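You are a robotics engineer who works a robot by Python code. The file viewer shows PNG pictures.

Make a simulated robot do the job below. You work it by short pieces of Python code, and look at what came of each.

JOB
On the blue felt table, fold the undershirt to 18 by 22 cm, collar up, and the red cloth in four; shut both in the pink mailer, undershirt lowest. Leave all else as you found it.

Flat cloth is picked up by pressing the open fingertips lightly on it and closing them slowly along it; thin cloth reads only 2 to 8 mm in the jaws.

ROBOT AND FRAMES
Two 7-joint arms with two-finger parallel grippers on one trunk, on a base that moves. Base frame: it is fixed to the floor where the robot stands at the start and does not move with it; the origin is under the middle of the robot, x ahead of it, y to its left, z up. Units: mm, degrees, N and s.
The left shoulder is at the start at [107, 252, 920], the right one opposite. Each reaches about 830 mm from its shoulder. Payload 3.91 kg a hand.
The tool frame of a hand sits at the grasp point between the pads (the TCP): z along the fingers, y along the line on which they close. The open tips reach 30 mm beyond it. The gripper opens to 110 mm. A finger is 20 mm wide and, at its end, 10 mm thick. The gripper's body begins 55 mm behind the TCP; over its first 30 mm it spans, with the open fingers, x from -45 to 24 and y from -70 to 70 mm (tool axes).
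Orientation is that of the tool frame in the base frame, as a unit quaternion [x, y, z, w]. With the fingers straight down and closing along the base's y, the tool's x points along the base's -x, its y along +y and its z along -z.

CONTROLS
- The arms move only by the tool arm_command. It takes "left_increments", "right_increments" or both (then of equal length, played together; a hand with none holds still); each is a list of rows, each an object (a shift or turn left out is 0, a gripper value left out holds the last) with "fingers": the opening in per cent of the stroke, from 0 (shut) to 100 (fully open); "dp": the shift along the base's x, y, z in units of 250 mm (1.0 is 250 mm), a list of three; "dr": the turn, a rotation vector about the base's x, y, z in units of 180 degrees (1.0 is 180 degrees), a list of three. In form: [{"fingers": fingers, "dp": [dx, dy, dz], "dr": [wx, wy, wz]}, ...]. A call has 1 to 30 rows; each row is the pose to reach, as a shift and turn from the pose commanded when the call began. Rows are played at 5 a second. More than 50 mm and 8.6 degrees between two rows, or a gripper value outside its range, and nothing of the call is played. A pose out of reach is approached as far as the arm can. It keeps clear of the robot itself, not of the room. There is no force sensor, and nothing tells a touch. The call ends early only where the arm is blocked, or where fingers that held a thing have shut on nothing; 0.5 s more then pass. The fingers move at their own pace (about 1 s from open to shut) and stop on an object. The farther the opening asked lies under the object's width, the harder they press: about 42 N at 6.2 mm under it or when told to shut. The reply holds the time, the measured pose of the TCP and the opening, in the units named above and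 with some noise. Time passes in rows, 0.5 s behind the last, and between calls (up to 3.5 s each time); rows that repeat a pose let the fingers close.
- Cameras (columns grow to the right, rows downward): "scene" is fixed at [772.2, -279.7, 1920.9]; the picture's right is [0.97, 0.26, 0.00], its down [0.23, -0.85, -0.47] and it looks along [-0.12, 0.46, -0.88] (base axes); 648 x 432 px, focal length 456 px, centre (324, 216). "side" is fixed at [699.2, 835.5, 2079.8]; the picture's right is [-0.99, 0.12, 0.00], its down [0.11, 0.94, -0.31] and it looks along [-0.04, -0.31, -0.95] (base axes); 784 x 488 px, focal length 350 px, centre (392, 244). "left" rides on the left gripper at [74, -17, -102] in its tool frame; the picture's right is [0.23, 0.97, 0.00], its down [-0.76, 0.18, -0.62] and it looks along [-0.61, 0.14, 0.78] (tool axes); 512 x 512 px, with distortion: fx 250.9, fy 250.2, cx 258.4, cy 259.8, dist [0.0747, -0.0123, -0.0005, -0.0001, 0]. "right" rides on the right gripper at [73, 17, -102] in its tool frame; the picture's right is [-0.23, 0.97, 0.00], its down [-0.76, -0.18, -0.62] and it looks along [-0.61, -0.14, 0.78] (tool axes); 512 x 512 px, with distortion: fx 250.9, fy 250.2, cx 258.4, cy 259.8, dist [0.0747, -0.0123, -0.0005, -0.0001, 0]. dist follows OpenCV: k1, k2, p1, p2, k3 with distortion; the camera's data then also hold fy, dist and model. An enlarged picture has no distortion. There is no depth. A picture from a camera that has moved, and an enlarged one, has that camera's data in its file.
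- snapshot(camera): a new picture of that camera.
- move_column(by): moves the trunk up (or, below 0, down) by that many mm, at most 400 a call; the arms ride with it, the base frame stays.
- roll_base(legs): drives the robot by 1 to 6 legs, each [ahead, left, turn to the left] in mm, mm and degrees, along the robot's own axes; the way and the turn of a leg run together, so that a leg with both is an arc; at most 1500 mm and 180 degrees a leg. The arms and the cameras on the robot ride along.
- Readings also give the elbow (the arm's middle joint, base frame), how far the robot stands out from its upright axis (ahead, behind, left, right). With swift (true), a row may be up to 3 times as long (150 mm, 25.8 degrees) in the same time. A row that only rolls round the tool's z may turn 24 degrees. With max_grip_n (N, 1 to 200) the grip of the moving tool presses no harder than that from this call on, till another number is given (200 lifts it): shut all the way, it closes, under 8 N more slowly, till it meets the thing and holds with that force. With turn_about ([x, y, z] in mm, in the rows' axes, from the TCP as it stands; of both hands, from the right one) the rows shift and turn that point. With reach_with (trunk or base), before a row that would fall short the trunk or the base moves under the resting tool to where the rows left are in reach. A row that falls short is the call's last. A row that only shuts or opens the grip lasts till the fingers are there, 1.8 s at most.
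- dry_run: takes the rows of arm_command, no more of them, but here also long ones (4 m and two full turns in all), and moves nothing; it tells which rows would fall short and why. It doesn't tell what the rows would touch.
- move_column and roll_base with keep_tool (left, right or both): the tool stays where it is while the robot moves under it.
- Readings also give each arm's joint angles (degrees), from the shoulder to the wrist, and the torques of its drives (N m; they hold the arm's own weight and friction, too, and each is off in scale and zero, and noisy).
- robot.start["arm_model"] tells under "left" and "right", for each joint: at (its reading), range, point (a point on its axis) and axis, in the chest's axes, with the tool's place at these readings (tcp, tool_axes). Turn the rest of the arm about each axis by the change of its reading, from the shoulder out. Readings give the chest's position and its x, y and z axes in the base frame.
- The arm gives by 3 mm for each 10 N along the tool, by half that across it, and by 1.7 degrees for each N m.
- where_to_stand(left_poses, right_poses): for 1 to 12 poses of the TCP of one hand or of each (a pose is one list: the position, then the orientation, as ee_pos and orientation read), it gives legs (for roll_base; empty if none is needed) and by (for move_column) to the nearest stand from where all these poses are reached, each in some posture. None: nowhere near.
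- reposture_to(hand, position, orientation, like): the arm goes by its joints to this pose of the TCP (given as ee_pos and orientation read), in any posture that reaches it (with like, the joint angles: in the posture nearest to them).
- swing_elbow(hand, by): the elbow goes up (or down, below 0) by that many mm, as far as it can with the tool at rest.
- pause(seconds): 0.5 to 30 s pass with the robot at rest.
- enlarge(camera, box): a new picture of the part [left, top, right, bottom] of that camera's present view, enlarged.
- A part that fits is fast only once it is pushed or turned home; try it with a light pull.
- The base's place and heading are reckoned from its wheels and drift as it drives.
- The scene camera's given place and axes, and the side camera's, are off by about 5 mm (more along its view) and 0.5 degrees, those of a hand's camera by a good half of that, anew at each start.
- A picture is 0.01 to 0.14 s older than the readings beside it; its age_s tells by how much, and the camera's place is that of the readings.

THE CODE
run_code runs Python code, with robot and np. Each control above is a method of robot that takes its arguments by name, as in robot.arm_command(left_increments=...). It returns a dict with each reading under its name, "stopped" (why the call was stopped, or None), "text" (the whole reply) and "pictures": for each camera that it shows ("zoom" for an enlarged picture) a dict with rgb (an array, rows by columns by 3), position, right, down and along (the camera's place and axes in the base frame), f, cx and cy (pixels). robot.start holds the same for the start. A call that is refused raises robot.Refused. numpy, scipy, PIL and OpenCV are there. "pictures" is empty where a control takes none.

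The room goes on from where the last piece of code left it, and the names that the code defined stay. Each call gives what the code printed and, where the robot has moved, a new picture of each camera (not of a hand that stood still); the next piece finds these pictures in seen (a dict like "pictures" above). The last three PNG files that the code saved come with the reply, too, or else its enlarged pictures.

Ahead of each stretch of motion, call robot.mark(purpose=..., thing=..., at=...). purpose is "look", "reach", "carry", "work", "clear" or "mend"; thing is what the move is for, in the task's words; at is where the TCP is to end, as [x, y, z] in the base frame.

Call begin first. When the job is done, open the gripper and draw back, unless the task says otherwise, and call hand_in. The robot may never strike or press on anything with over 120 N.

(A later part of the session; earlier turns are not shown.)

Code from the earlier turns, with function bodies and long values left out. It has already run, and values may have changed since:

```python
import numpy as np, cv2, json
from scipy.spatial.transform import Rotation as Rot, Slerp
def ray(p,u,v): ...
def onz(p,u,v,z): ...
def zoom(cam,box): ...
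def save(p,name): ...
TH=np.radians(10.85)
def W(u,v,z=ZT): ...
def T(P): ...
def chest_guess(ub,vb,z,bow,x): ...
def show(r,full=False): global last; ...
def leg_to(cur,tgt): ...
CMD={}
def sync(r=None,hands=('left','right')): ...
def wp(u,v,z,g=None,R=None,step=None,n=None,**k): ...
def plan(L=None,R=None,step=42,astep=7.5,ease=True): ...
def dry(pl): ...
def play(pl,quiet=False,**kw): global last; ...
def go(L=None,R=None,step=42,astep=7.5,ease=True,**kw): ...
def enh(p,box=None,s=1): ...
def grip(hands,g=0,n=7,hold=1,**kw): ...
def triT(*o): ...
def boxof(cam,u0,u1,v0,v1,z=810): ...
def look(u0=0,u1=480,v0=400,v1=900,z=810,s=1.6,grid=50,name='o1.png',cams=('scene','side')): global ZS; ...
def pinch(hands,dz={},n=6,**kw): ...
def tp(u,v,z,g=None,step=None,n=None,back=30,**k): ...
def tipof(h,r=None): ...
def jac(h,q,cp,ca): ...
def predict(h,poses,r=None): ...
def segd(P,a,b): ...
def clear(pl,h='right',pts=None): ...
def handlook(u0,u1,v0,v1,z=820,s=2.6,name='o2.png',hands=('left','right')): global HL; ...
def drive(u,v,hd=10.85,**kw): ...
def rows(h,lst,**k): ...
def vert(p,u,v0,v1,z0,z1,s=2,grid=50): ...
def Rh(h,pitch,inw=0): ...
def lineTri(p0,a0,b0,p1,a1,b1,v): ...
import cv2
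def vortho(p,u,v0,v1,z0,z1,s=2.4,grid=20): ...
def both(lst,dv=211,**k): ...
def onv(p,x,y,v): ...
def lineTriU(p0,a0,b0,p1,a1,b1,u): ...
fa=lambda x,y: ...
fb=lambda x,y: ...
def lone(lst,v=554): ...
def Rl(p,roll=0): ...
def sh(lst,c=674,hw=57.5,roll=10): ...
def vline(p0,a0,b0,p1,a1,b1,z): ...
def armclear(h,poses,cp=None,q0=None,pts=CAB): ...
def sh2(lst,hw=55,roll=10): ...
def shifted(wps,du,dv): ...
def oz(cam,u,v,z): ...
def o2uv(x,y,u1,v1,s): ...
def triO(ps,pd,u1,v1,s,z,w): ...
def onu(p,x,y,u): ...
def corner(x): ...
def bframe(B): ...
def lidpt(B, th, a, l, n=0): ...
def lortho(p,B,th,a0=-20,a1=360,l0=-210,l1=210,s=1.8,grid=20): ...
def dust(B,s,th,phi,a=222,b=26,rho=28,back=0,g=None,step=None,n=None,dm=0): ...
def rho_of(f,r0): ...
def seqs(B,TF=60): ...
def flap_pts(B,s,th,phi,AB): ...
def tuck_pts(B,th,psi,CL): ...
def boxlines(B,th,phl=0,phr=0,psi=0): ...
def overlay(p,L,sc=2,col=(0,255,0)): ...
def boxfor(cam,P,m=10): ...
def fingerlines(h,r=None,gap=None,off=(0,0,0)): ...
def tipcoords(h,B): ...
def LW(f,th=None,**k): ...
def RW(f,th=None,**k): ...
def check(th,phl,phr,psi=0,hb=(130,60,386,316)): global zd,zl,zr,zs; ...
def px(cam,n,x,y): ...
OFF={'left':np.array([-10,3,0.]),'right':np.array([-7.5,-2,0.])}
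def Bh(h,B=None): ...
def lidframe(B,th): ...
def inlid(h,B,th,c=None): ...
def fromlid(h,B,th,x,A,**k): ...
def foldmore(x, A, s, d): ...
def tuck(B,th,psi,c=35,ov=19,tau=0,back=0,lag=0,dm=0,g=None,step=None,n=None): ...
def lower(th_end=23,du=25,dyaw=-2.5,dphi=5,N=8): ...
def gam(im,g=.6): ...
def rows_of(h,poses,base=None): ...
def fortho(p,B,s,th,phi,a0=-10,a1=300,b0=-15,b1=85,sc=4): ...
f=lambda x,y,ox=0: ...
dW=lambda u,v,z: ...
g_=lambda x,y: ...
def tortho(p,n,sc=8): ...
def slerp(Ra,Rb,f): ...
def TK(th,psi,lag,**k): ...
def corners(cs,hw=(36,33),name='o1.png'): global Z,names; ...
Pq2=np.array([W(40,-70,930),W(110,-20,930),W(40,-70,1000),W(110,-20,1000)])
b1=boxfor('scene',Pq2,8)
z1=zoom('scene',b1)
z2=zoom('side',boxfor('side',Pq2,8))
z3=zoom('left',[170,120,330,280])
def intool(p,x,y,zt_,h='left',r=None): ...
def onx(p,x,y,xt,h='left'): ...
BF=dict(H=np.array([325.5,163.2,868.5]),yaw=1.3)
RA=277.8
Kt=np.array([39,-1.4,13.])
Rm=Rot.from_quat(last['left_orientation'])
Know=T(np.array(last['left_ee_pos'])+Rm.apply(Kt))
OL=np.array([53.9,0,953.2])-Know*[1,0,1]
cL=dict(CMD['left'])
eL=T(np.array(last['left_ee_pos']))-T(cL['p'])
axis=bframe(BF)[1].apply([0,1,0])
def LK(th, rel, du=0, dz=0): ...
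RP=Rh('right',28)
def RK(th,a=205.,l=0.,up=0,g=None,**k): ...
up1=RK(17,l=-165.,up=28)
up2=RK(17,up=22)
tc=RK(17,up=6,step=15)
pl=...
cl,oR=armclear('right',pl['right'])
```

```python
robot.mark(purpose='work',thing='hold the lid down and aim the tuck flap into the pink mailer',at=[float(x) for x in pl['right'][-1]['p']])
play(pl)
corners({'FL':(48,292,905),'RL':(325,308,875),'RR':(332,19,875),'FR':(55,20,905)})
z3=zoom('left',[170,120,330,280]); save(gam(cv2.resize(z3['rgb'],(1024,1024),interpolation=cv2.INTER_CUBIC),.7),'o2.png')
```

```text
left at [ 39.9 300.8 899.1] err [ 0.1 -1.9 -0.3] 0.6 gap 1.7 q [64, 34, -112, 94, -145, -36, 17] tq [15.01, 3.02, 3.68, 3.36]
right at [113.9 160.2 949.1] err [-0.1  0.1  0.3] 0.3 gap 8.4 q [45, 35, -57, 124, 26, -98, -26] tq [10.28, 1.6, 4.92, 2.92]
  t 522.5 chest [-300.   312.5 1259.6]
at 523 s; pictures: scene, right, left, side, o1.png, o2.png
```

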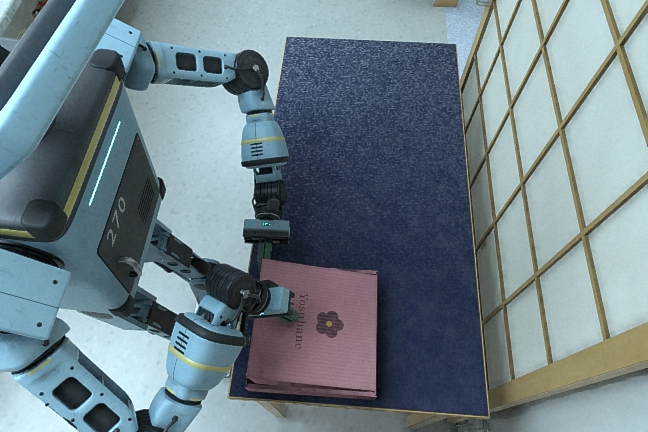

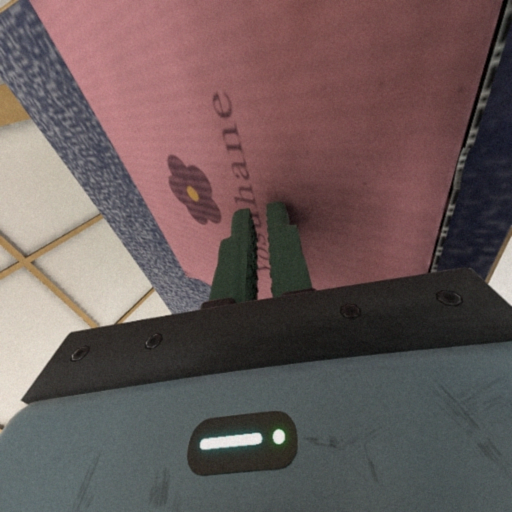

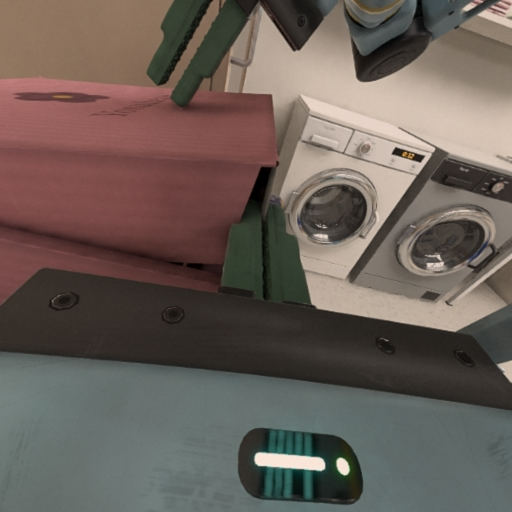

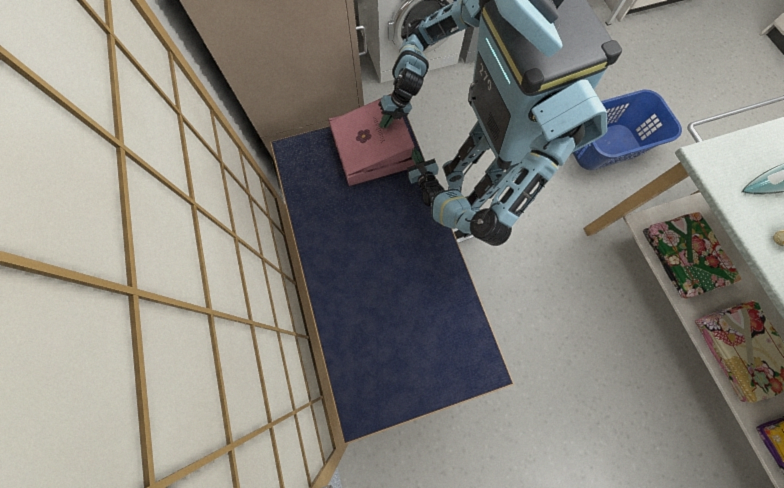

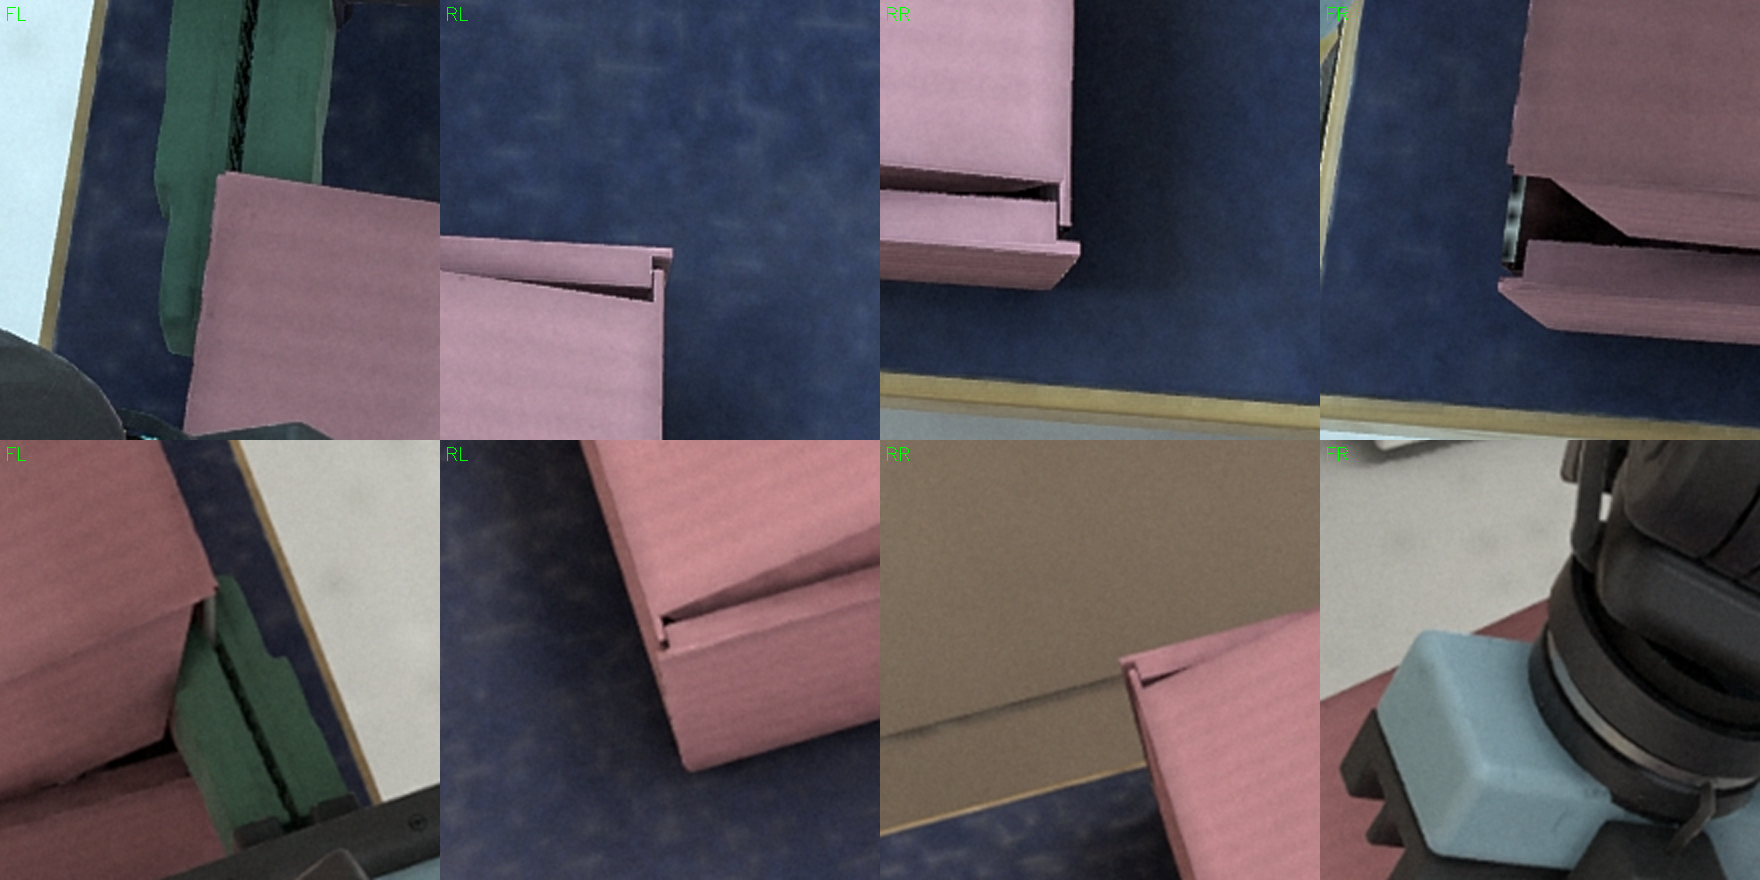

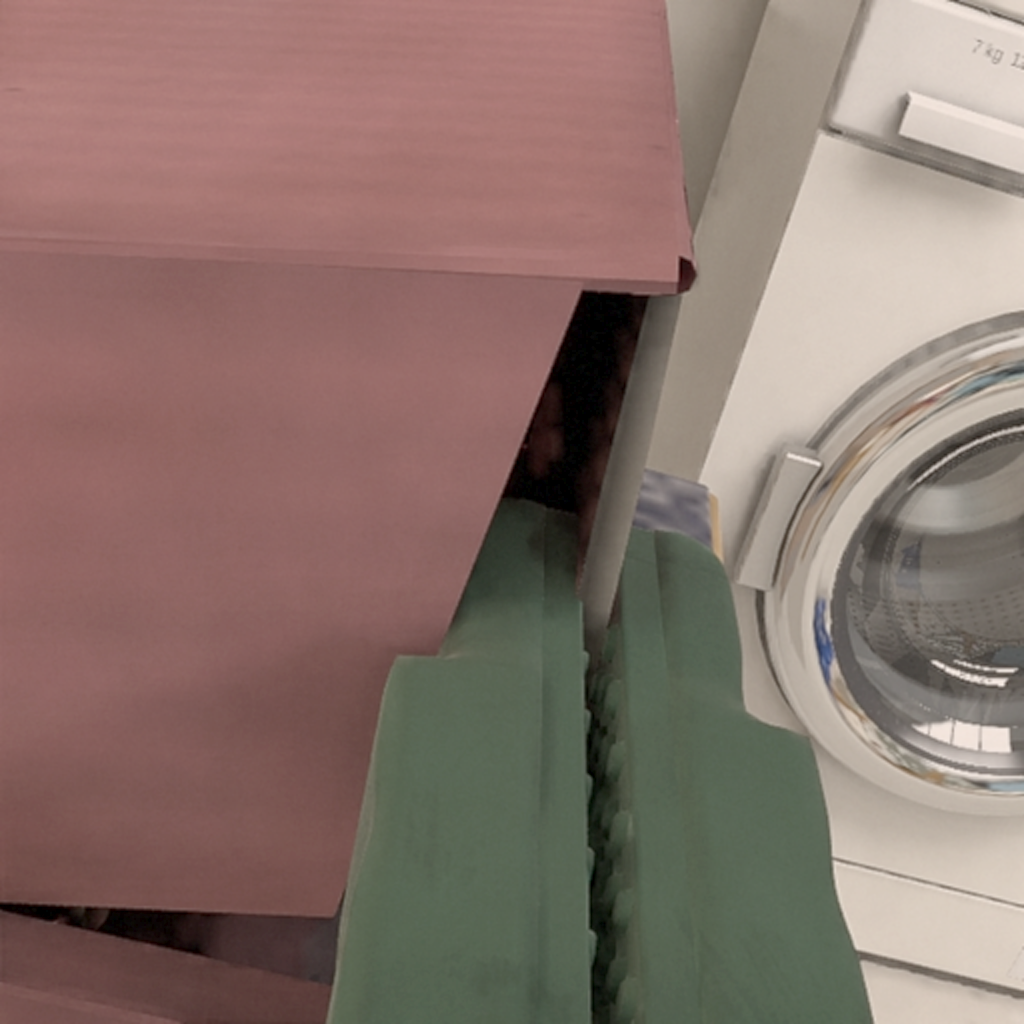

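```python
RLc=triT(px('scene','RL',673,249),px('side','RL',662,657)); RRc=triT(px('scene','RR',1080,250),px('side','RR',1118,661)); LF=triT(px('scene','FL',224,172),px('side','FL',213,595))
print(RLc,RRc,'lid FL',LF)
print('box FR',T(onz(*px('scene','FR',1498,287),868)),'wall',T(onz(*px('scene','FR',1513,255),868)),T(onz(*px('scene','FR',1518,185),868)))
for n,(x,y,zz) in dict(dust_top=(583,285,8.5),dust_mid=(440,655,7),dust_bot=(335,915,6),tuck_top=(662,297,13),tuck_mid=(598,615,13),lidcorner=(680,278,8),lidedge=(0,240,8)).items(): print(n,intool(z3,*f(x,y),zz))
zq=zoom('right',[380,0,512,280]); save(cv2.resize(zq['rgb'],(1024,1024),interpolation=cv2.INTER_CUBIC),'o2.png'); print(T(zq['position']))
```

```text
(array([326.2, 304.1, 870.9]), [2.0, 2.0]) (array([328.2,  14.8, 867.8]), [0.6, 0.6]) lid FL (array([ 51.8, 290.4, 934.5]), [0.4, 0.4])
box FR [ 42.7  13.  868. ] wall [ 44.6  18.7 868. ] [ 43.6  30.8 868. ]
dust_top [38.3 -6.4  8.5]
dust_mid [  9.2 -10.7   7. ]
dust_bot [-17.3 -14.9   6. ]
tuck_top [37.3 -0.5 13. ]
tuck_mid [12.1  1.1 13. ]
lidcorner [40.4 -0.3  8. ]
lidedge [ 32.7 -44.1   8. ]
[  49.9   86.3 1031.1]
at 523 s; pictures: o2.png
```

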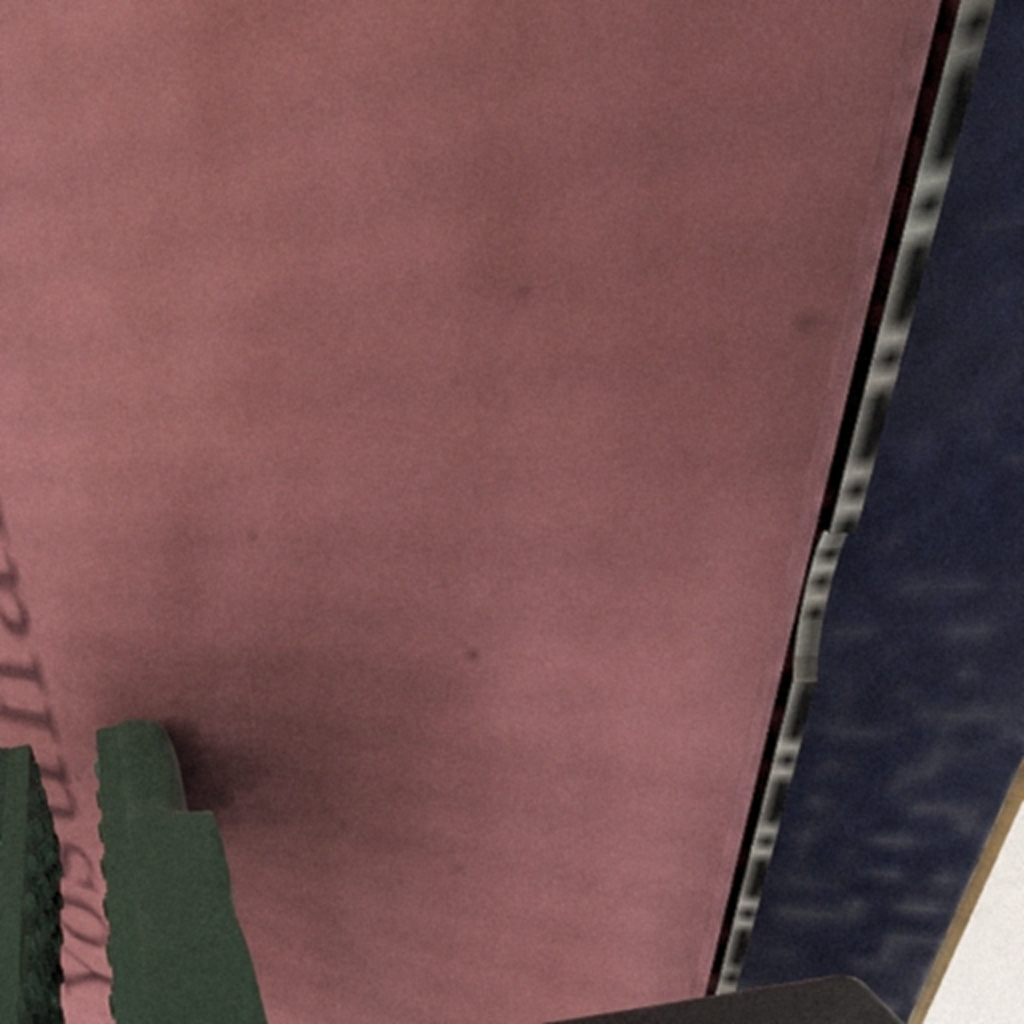

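```python
l1=LK(10.5,101.8); r1_=RK(10.5,up=-1,step=6); print(T(l1['p'])-T(CMD['left']['p']),T(r1_['p'])-T(CMD['right']['p']))
robot.mark(purpose='work',thing='tuck flap into the pink mailer',at=[float(x) for x in l1['p']])
go([l1],[r1_])
corners({'FL':(48,292,895),'RL':(325,308,875),'RR':(332,19,875),'FR':(55,20,895)})
zq=zoom('right',[380,0,512,280]); z3=zoom('left',[170,120,330,280]); save(np.hstack([cv2.resize(zq['rgb'],(900,900),interpolation=cv2.INTER_CUBIC),gam(cv2.resize(z3['rgb'],(900,900),interpolation=cv2.INTER_CUBIC),.7)]),'o2.png')
```

```text
[ -0.9   0.  -14.4] [ -2.3  -0.1 -10.5]
left at [ 38.1 301.  884.3] err [-0.8 -1.7 -0.7] 0.5 gap 1.7 q [64, 32, -114, 91, -142, -38, 11] tq [15.39, 2.97, 3.54, 3.08]
right at [111.6 160.  938.4] err [-0.1  0.   0.1] 0.2 gap 8.4 q [44, 35, -58, 124, 24, -96, -26] tq [10.54, 2.39, 5.4, 2.97]
  t 523.6 chest [-299.9  312.5 1259.6]
at 524 s; pictures: scene, right, left, side, o1.png, o2.png
```

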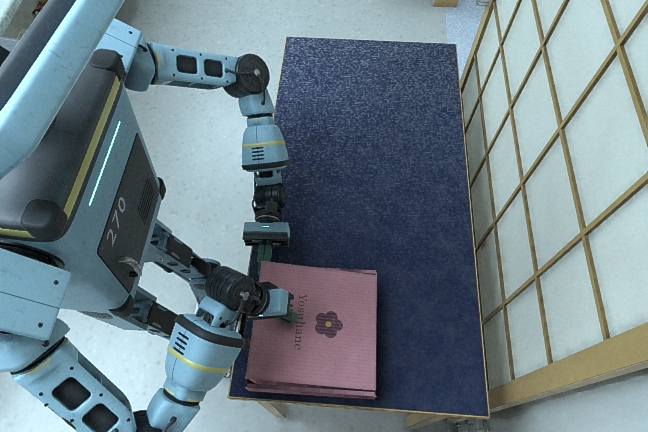

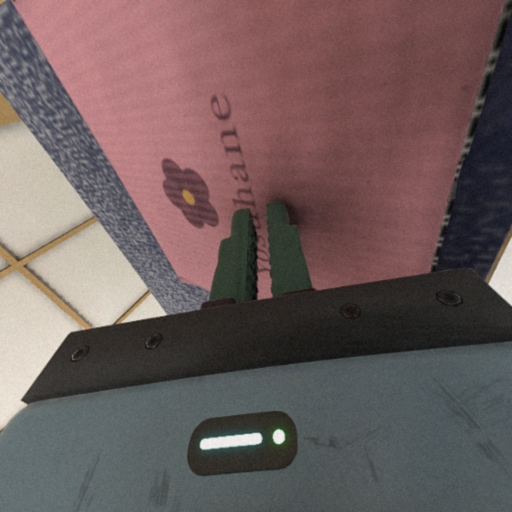

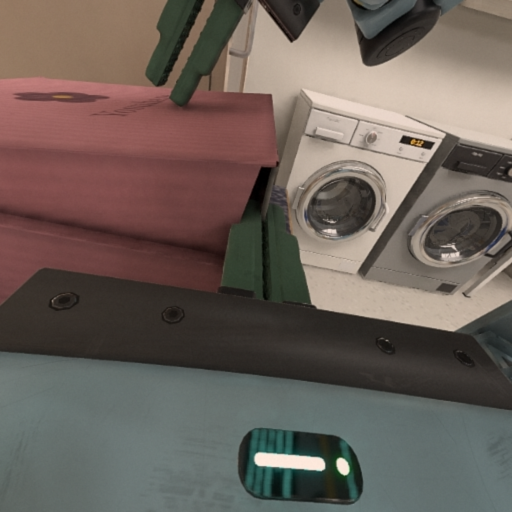

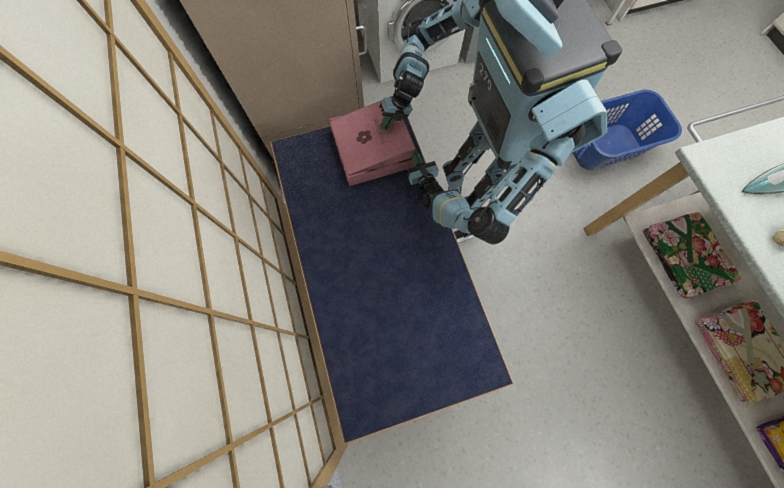

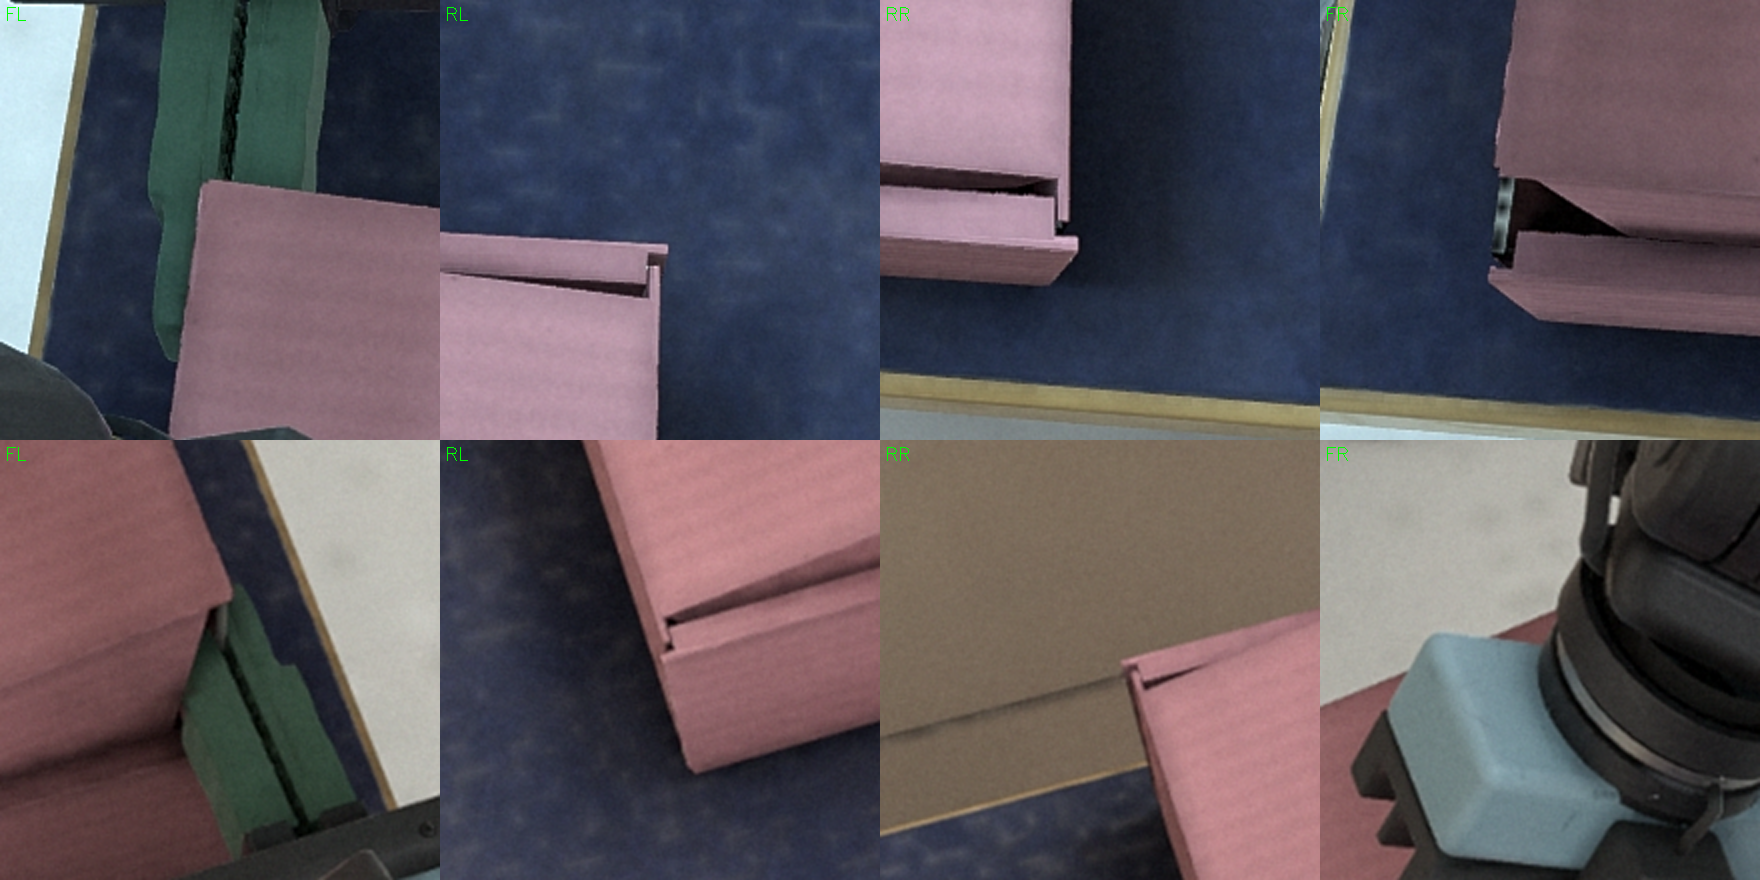

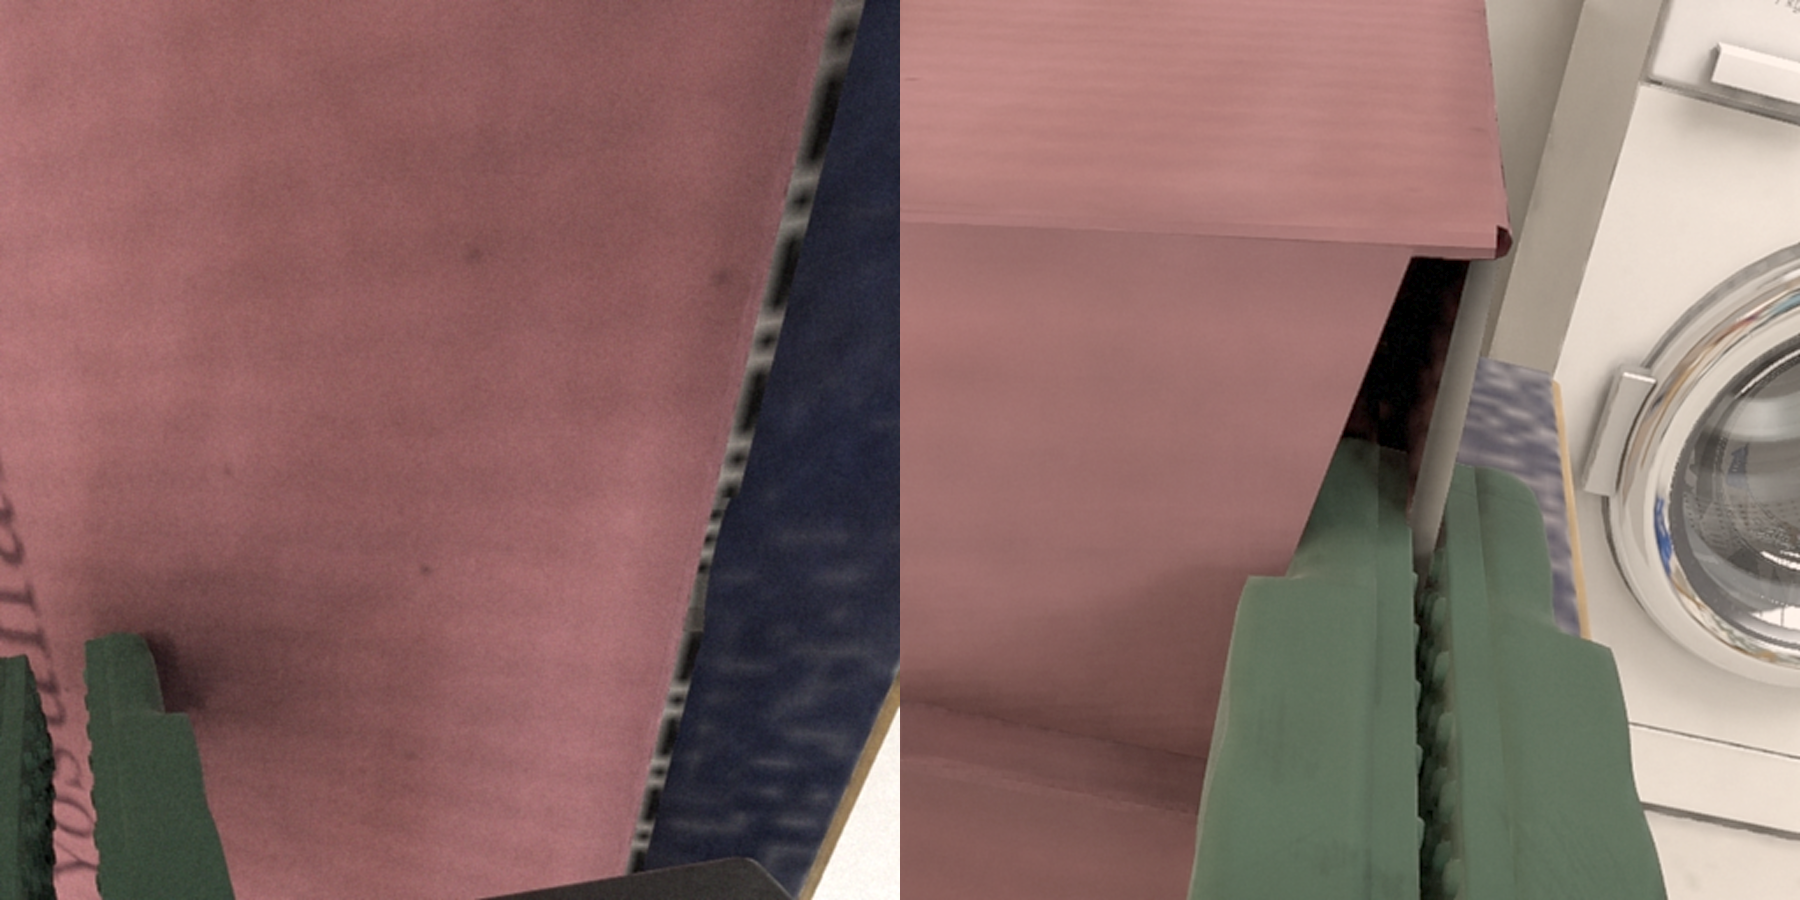

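```python
c=CMD['left']; zt=c['R'].as_matrix()[:,2]
o1_=dict(p=c['p']+dW(-2.3,0,0),R=c['R'],g=6,n=2); o2_=dict(p=o1_['p']-40*zt+dW(0,0,1),R=c['R'],g=6,step=16); o3_=dict(p=o1_['p']-75*zt+dW(0,0,22),R=c['R'],g=6)
rr=RK(10.5,up=-2.5)
pl=plan([o1_,o2_,o3_],[rr,None,RK(9,up=-2.5)])
for x in pl['left']: x['g']=6.
robot.mark(purpose='clear',thing='tuck flap of the pink mailer',at=[float(x) for x in o3_['p']])
play(pl)
corners({'FL':(48,292,890),'RL':(325,308,875),'RR':(332,19,875),'FR':(55,20,890)})
zq=zoom('right',[380,0,512,280]); z3=zoom('left',[150,120,330,300]); save(np.hstack([cv2.resize(zq['rgb'],(900,900),interpolation=cv2.INTER_CUBIC),gam(cv2.resize(z3['rgb'],(900,900),interpolation=cv2.INTER_CUBIC),.7)]),'o2.png')
```

```text
left at [ 35.4 373.3 904.9] err [ 0.6 -4.4 -2.1] 0.6 gap 5.9 q [70, 43, -119, 98, -146, -42, 15] tq [15.28, 6.82, 2.54, 3.47]
right at [109.5 165.3 937.4] err [-1.2  5.3  5.8] 1.3 gap 8.2 q [43, 35, -58, 124, 24, -95, -26] tq [7.56, 8.02, 4.15, -2.08]
  t 525.8 chest [-300.2  312.6 1259.6]
at 527 s; pictures: scene, right, left, side, o1.png, o2.png
```

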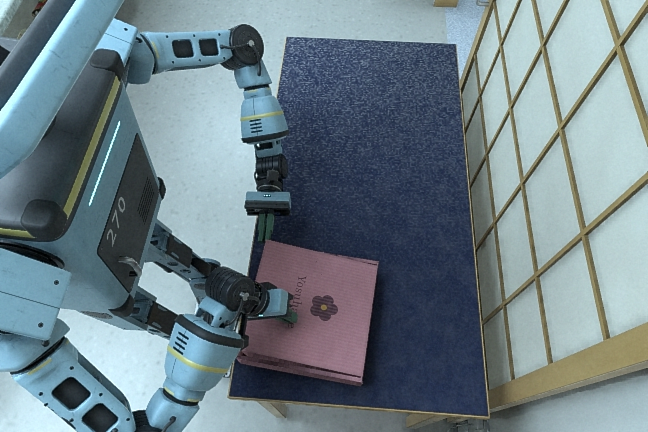

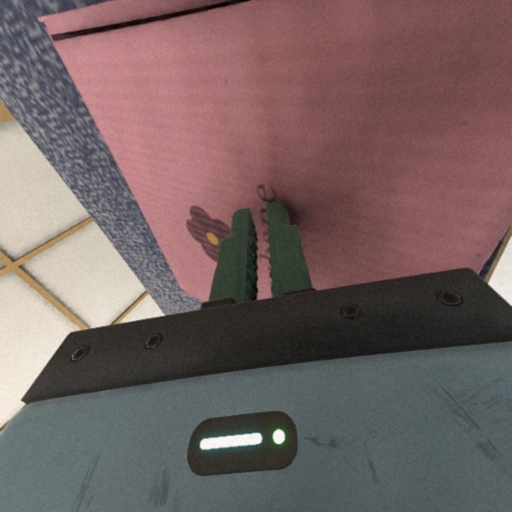

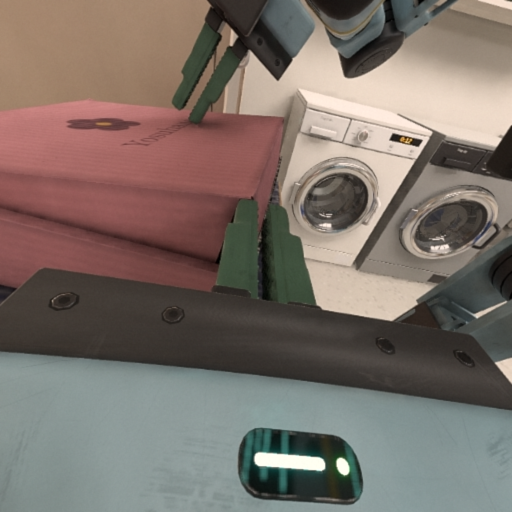

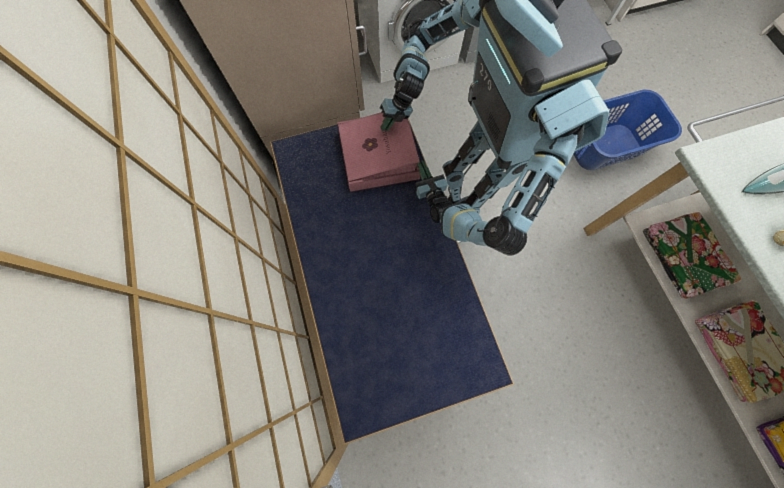

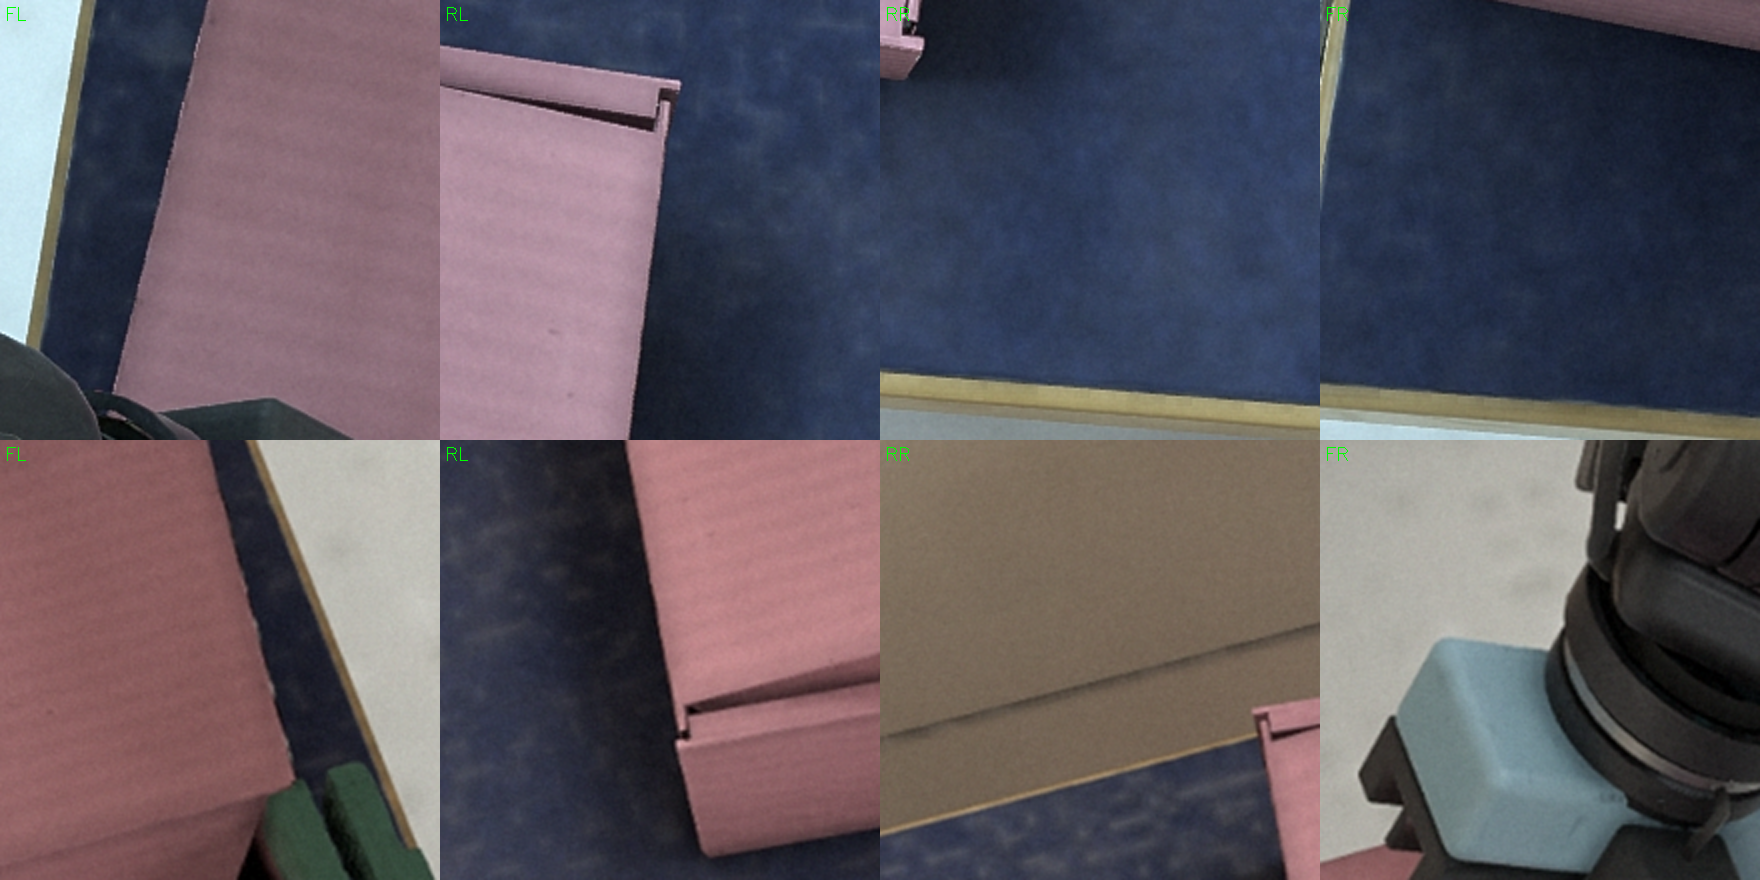

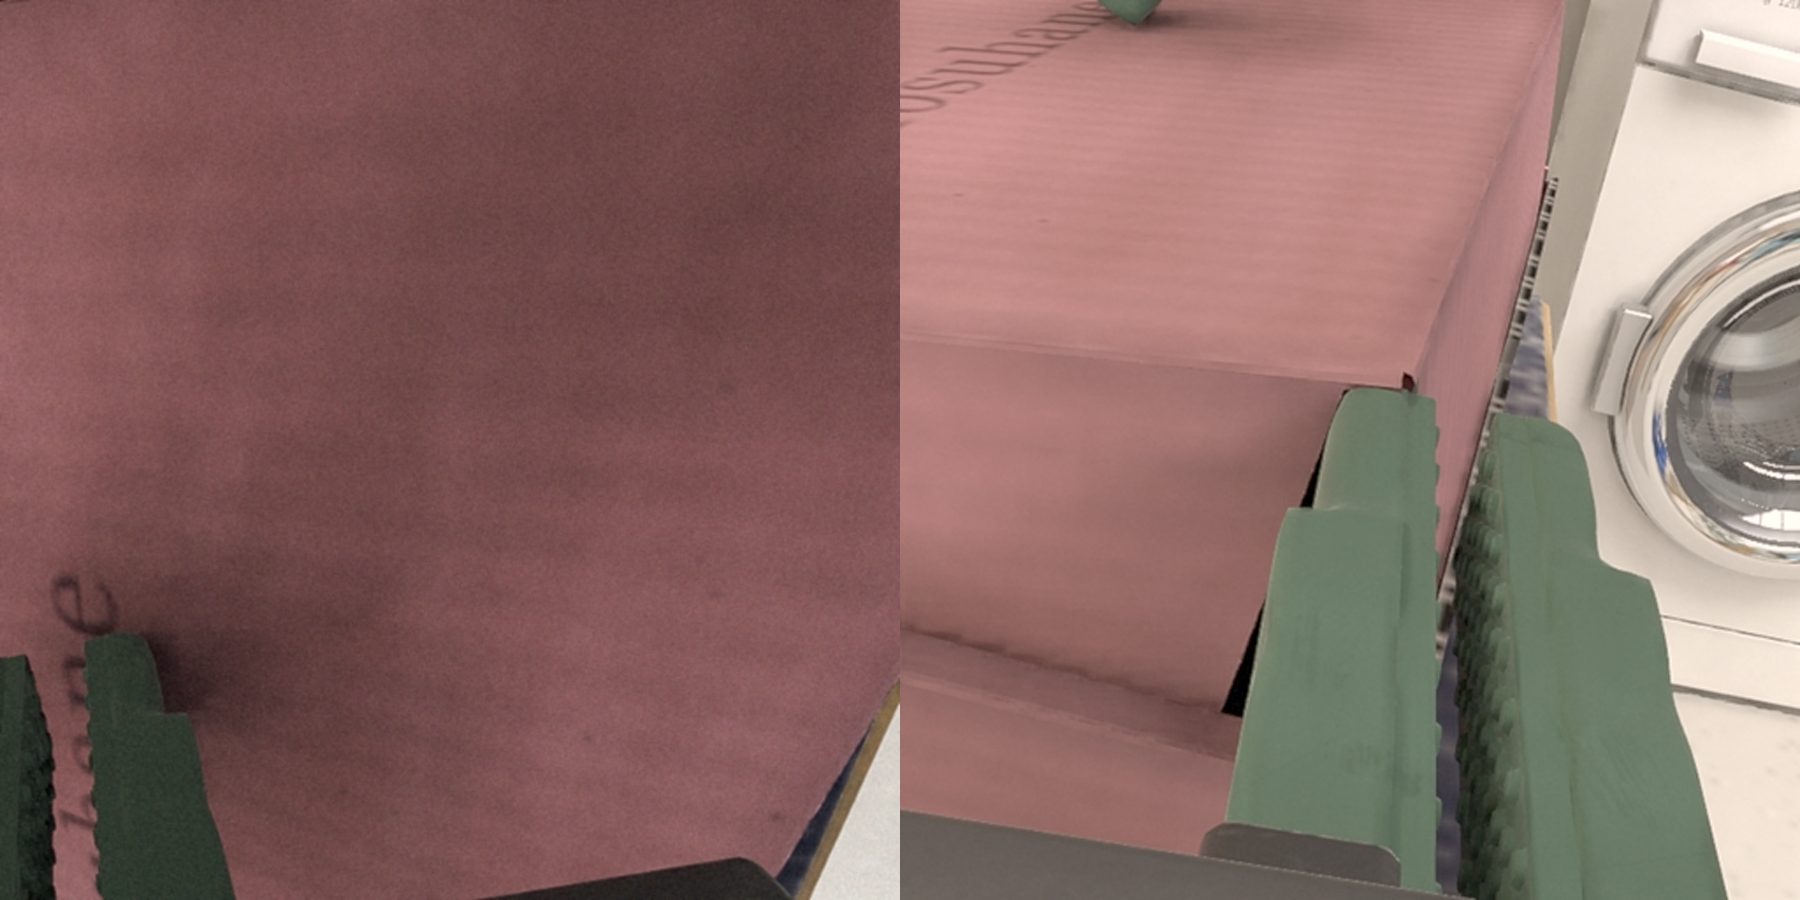

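```python
r=robot.pause(seconds=0.5); last=r
for h in('left','right'): print(h,T(r[h+'_ee_pos']),T(r[h+'_ee_pos'])-T(CMD[h]['p']),r[h+'_finger_gap'],r[h+'_joint torques'])
corners({'FL':(50,345,900),'RL':(328,335,875),'RR':(296,55,875),'FR':(18,80,890)})
z3=zoom('left',[190,150,330,290]); save(gam(cv2.resize(z3['rgb'],(900,900),interpolation=cv2.INTER_CUBIC),.7),'o2.png')
```

```text
left [ 35.  376.6 906.4] [ 0.2 -1.1 -0.6] 5.2 [14.62, 3.63, 3.42, 3.53, 0.09, -1.53, 0.08]
right [110.  161.6 933. ] [-0.7  1.6  1.4] 8.4 [10.75, 2.55, 5.5, 2.14, -0.51, -0.17, -0.02]
at 527 s; pictures: scene, side, o1.png, o2.png
```

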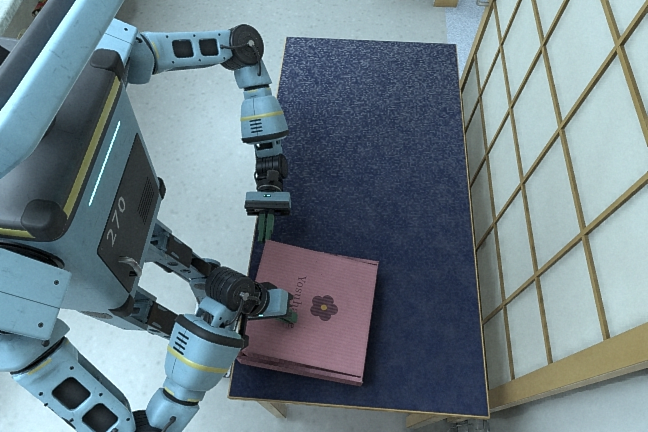

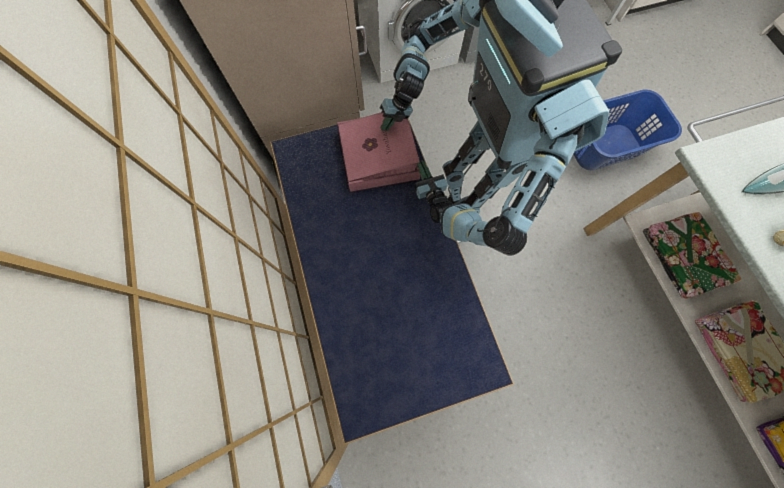

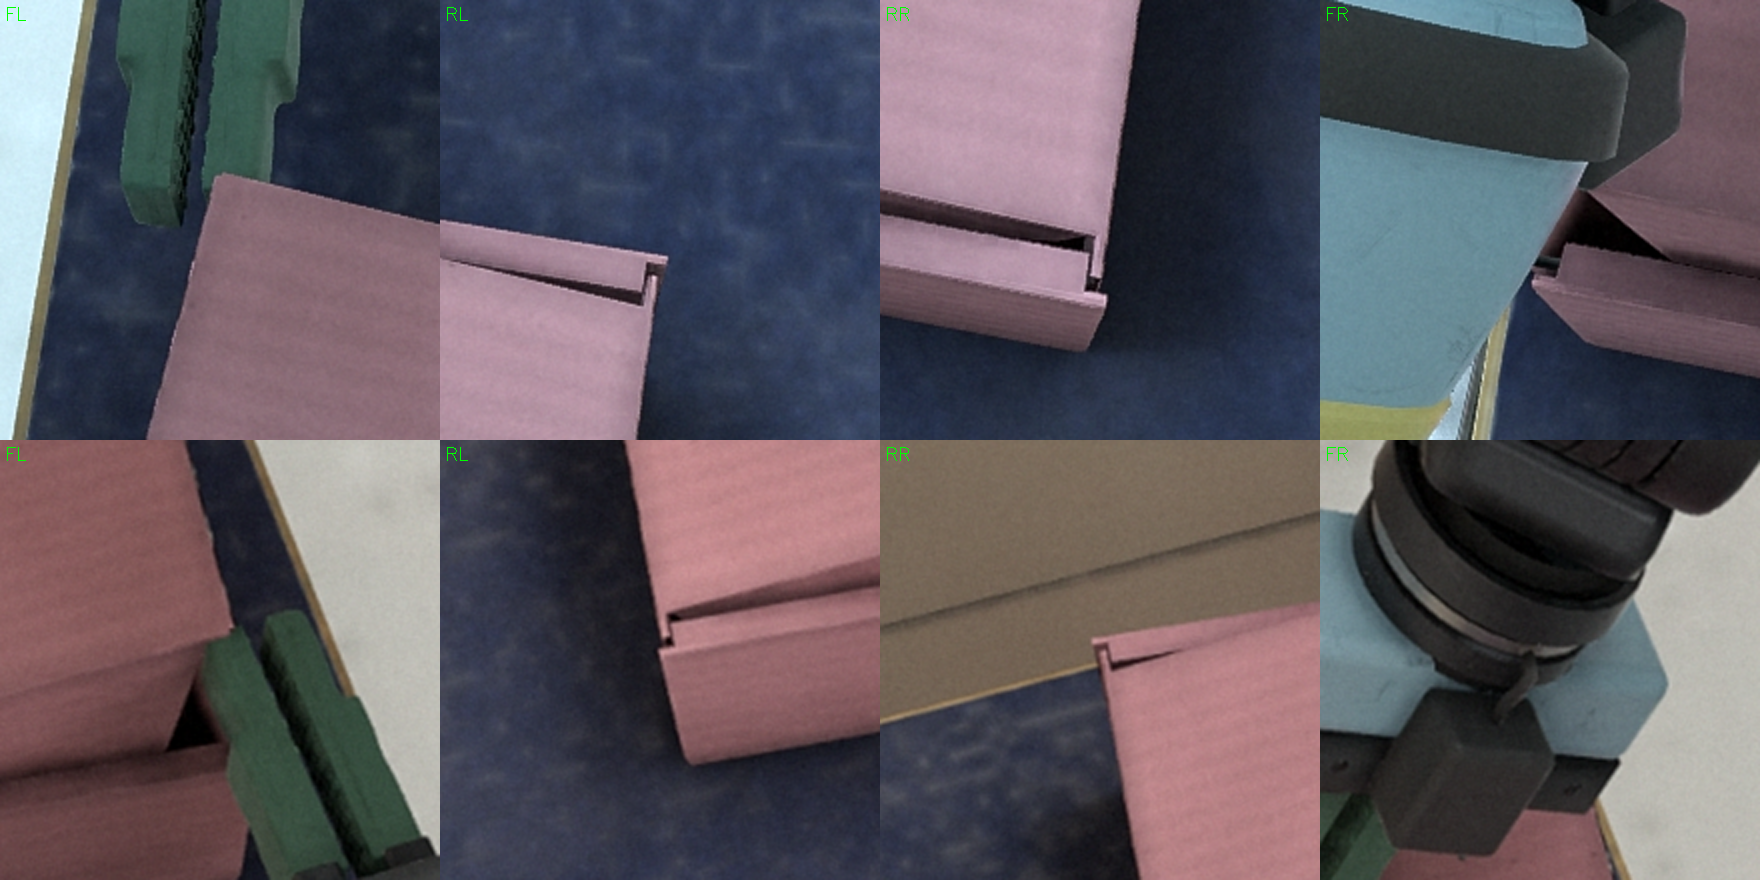

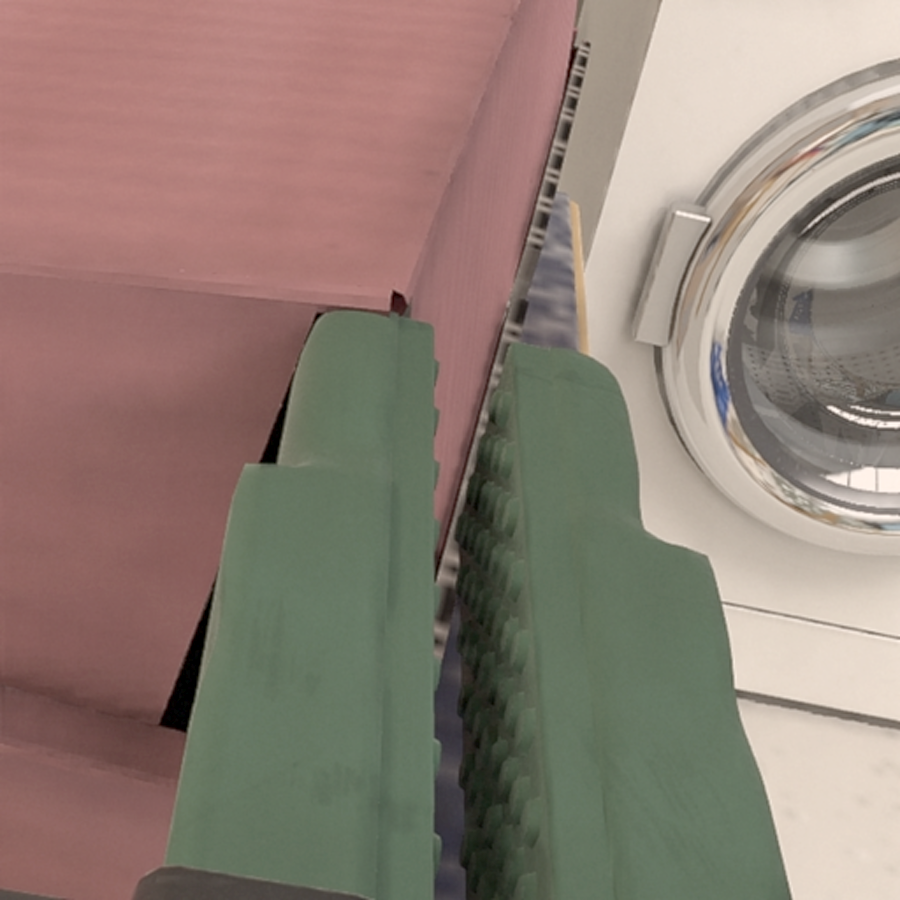

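```python
RLc=triT(px('scene','RL',668,257),px('side','RL',660,650)); RRc=triT(px('scene','RR',1107,302),px('side','RR',1091,640)); LF=triT(px('scene','FL',220,173),px('side','FL',232,630))
FRc=T(onz(*px('scene','FR',1532,283),868))
print(RLc,RRc,'lid FL',LF,'FR',FRc)
e=(RLc[0]-RRc[0])[:2]; yaw=np.degrees(np.arctan2(-e[0],e[1])); ctr=(RLc[0][:2]+FRc[:2])/2
print('yaw',yaw,'centre',ctr,'first centre (190.5,169.5)')
tipL=T(np.array(last['left_ee_pos'])+Rot.from_quat(last['left_orientation']).apply([10,-8,30]))+[8.9,-2.8,-4.9]; print('inner tip top',tipL)
```

```text
(array([328.5, 329.1, 870.6]), [1.5, 1.5]) (array([297.2,  42.1, 868.3]), [0.7, 0.7]) lid FL (array([ 50.5, 347.7, 918.3]), [1.2, 1.2]) FR [ 13.5  73.  868. ]
yaw -6.224035522294949 centre [171.   201.05] first centre (190.5,169.5)
inner tip top [ 52.5 344.  911.7]
at 527 s; pictures: none, as the robot has not moved
```

```python
BF=dict(H=np.array([309.6,186,868.5]),yaw=-6.2)
c=CMD['left']; zt=c['R'].as_matrix()[:,2]; cr=CMD['right']
o1_=dict(p=c['p']-24*zt,R=c['R'],g=6,step=12); o2_=dict(p=c['p']-85*zt+dW(0,0,45),R=c['R'],g=45)
home=dict(p=cr['p']+dW(-2.8,0.3,900.0-T(cr['p'])[2]),R=cr['R'],step=7)
pl=plan([o1_,o2_],[None,home])
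for x in pl['left']: x['g']=6. if x['g']<13 else x['g']
print([round(float(x['g'])) for x in pl['left']]); d=dry(pl)
robot.mark(purpose='work',thing='press the lid of the pink mailer home',at=[float(x) for x in home['p']])
play(pl)
corners({'FL':(46,355,870),'RL':(328,329,870),'RR':(297,42,870),'FR':(14,73,870)})
z3=zoom('left',[80,100,330,300]); save(gam(cv2.resize(z3['rgb'],(1000,1000),interpolation=cv2.INTER_CUBIC),.7),'o2.png')
```

```text
[6, 6, 6, 17, 25, 33, 41, 45]
dry 8 rows: every row is in reach
left at [ 32.1 461.6 951.5] err [-0.6 -1.1 -0.4] 0.6 gap 45.1 q [79, 57, -125, 104, -153, -50, 22] tq [12.87, 3.71, 3.04, 1.9]
right at [107.7 160.9 900.9] err [-0.2  0.6  0.9] 0.2 gap 8.4 q [40, 35, -60, 121, 20, -91, -26] tq [10.52, 2.28, 5.49, 2.88]
  t 529.4 chest [-300.3  312.7 1259.6]
at 529 s; pictures: scene, right, left, side, o1.png, o2.png
```

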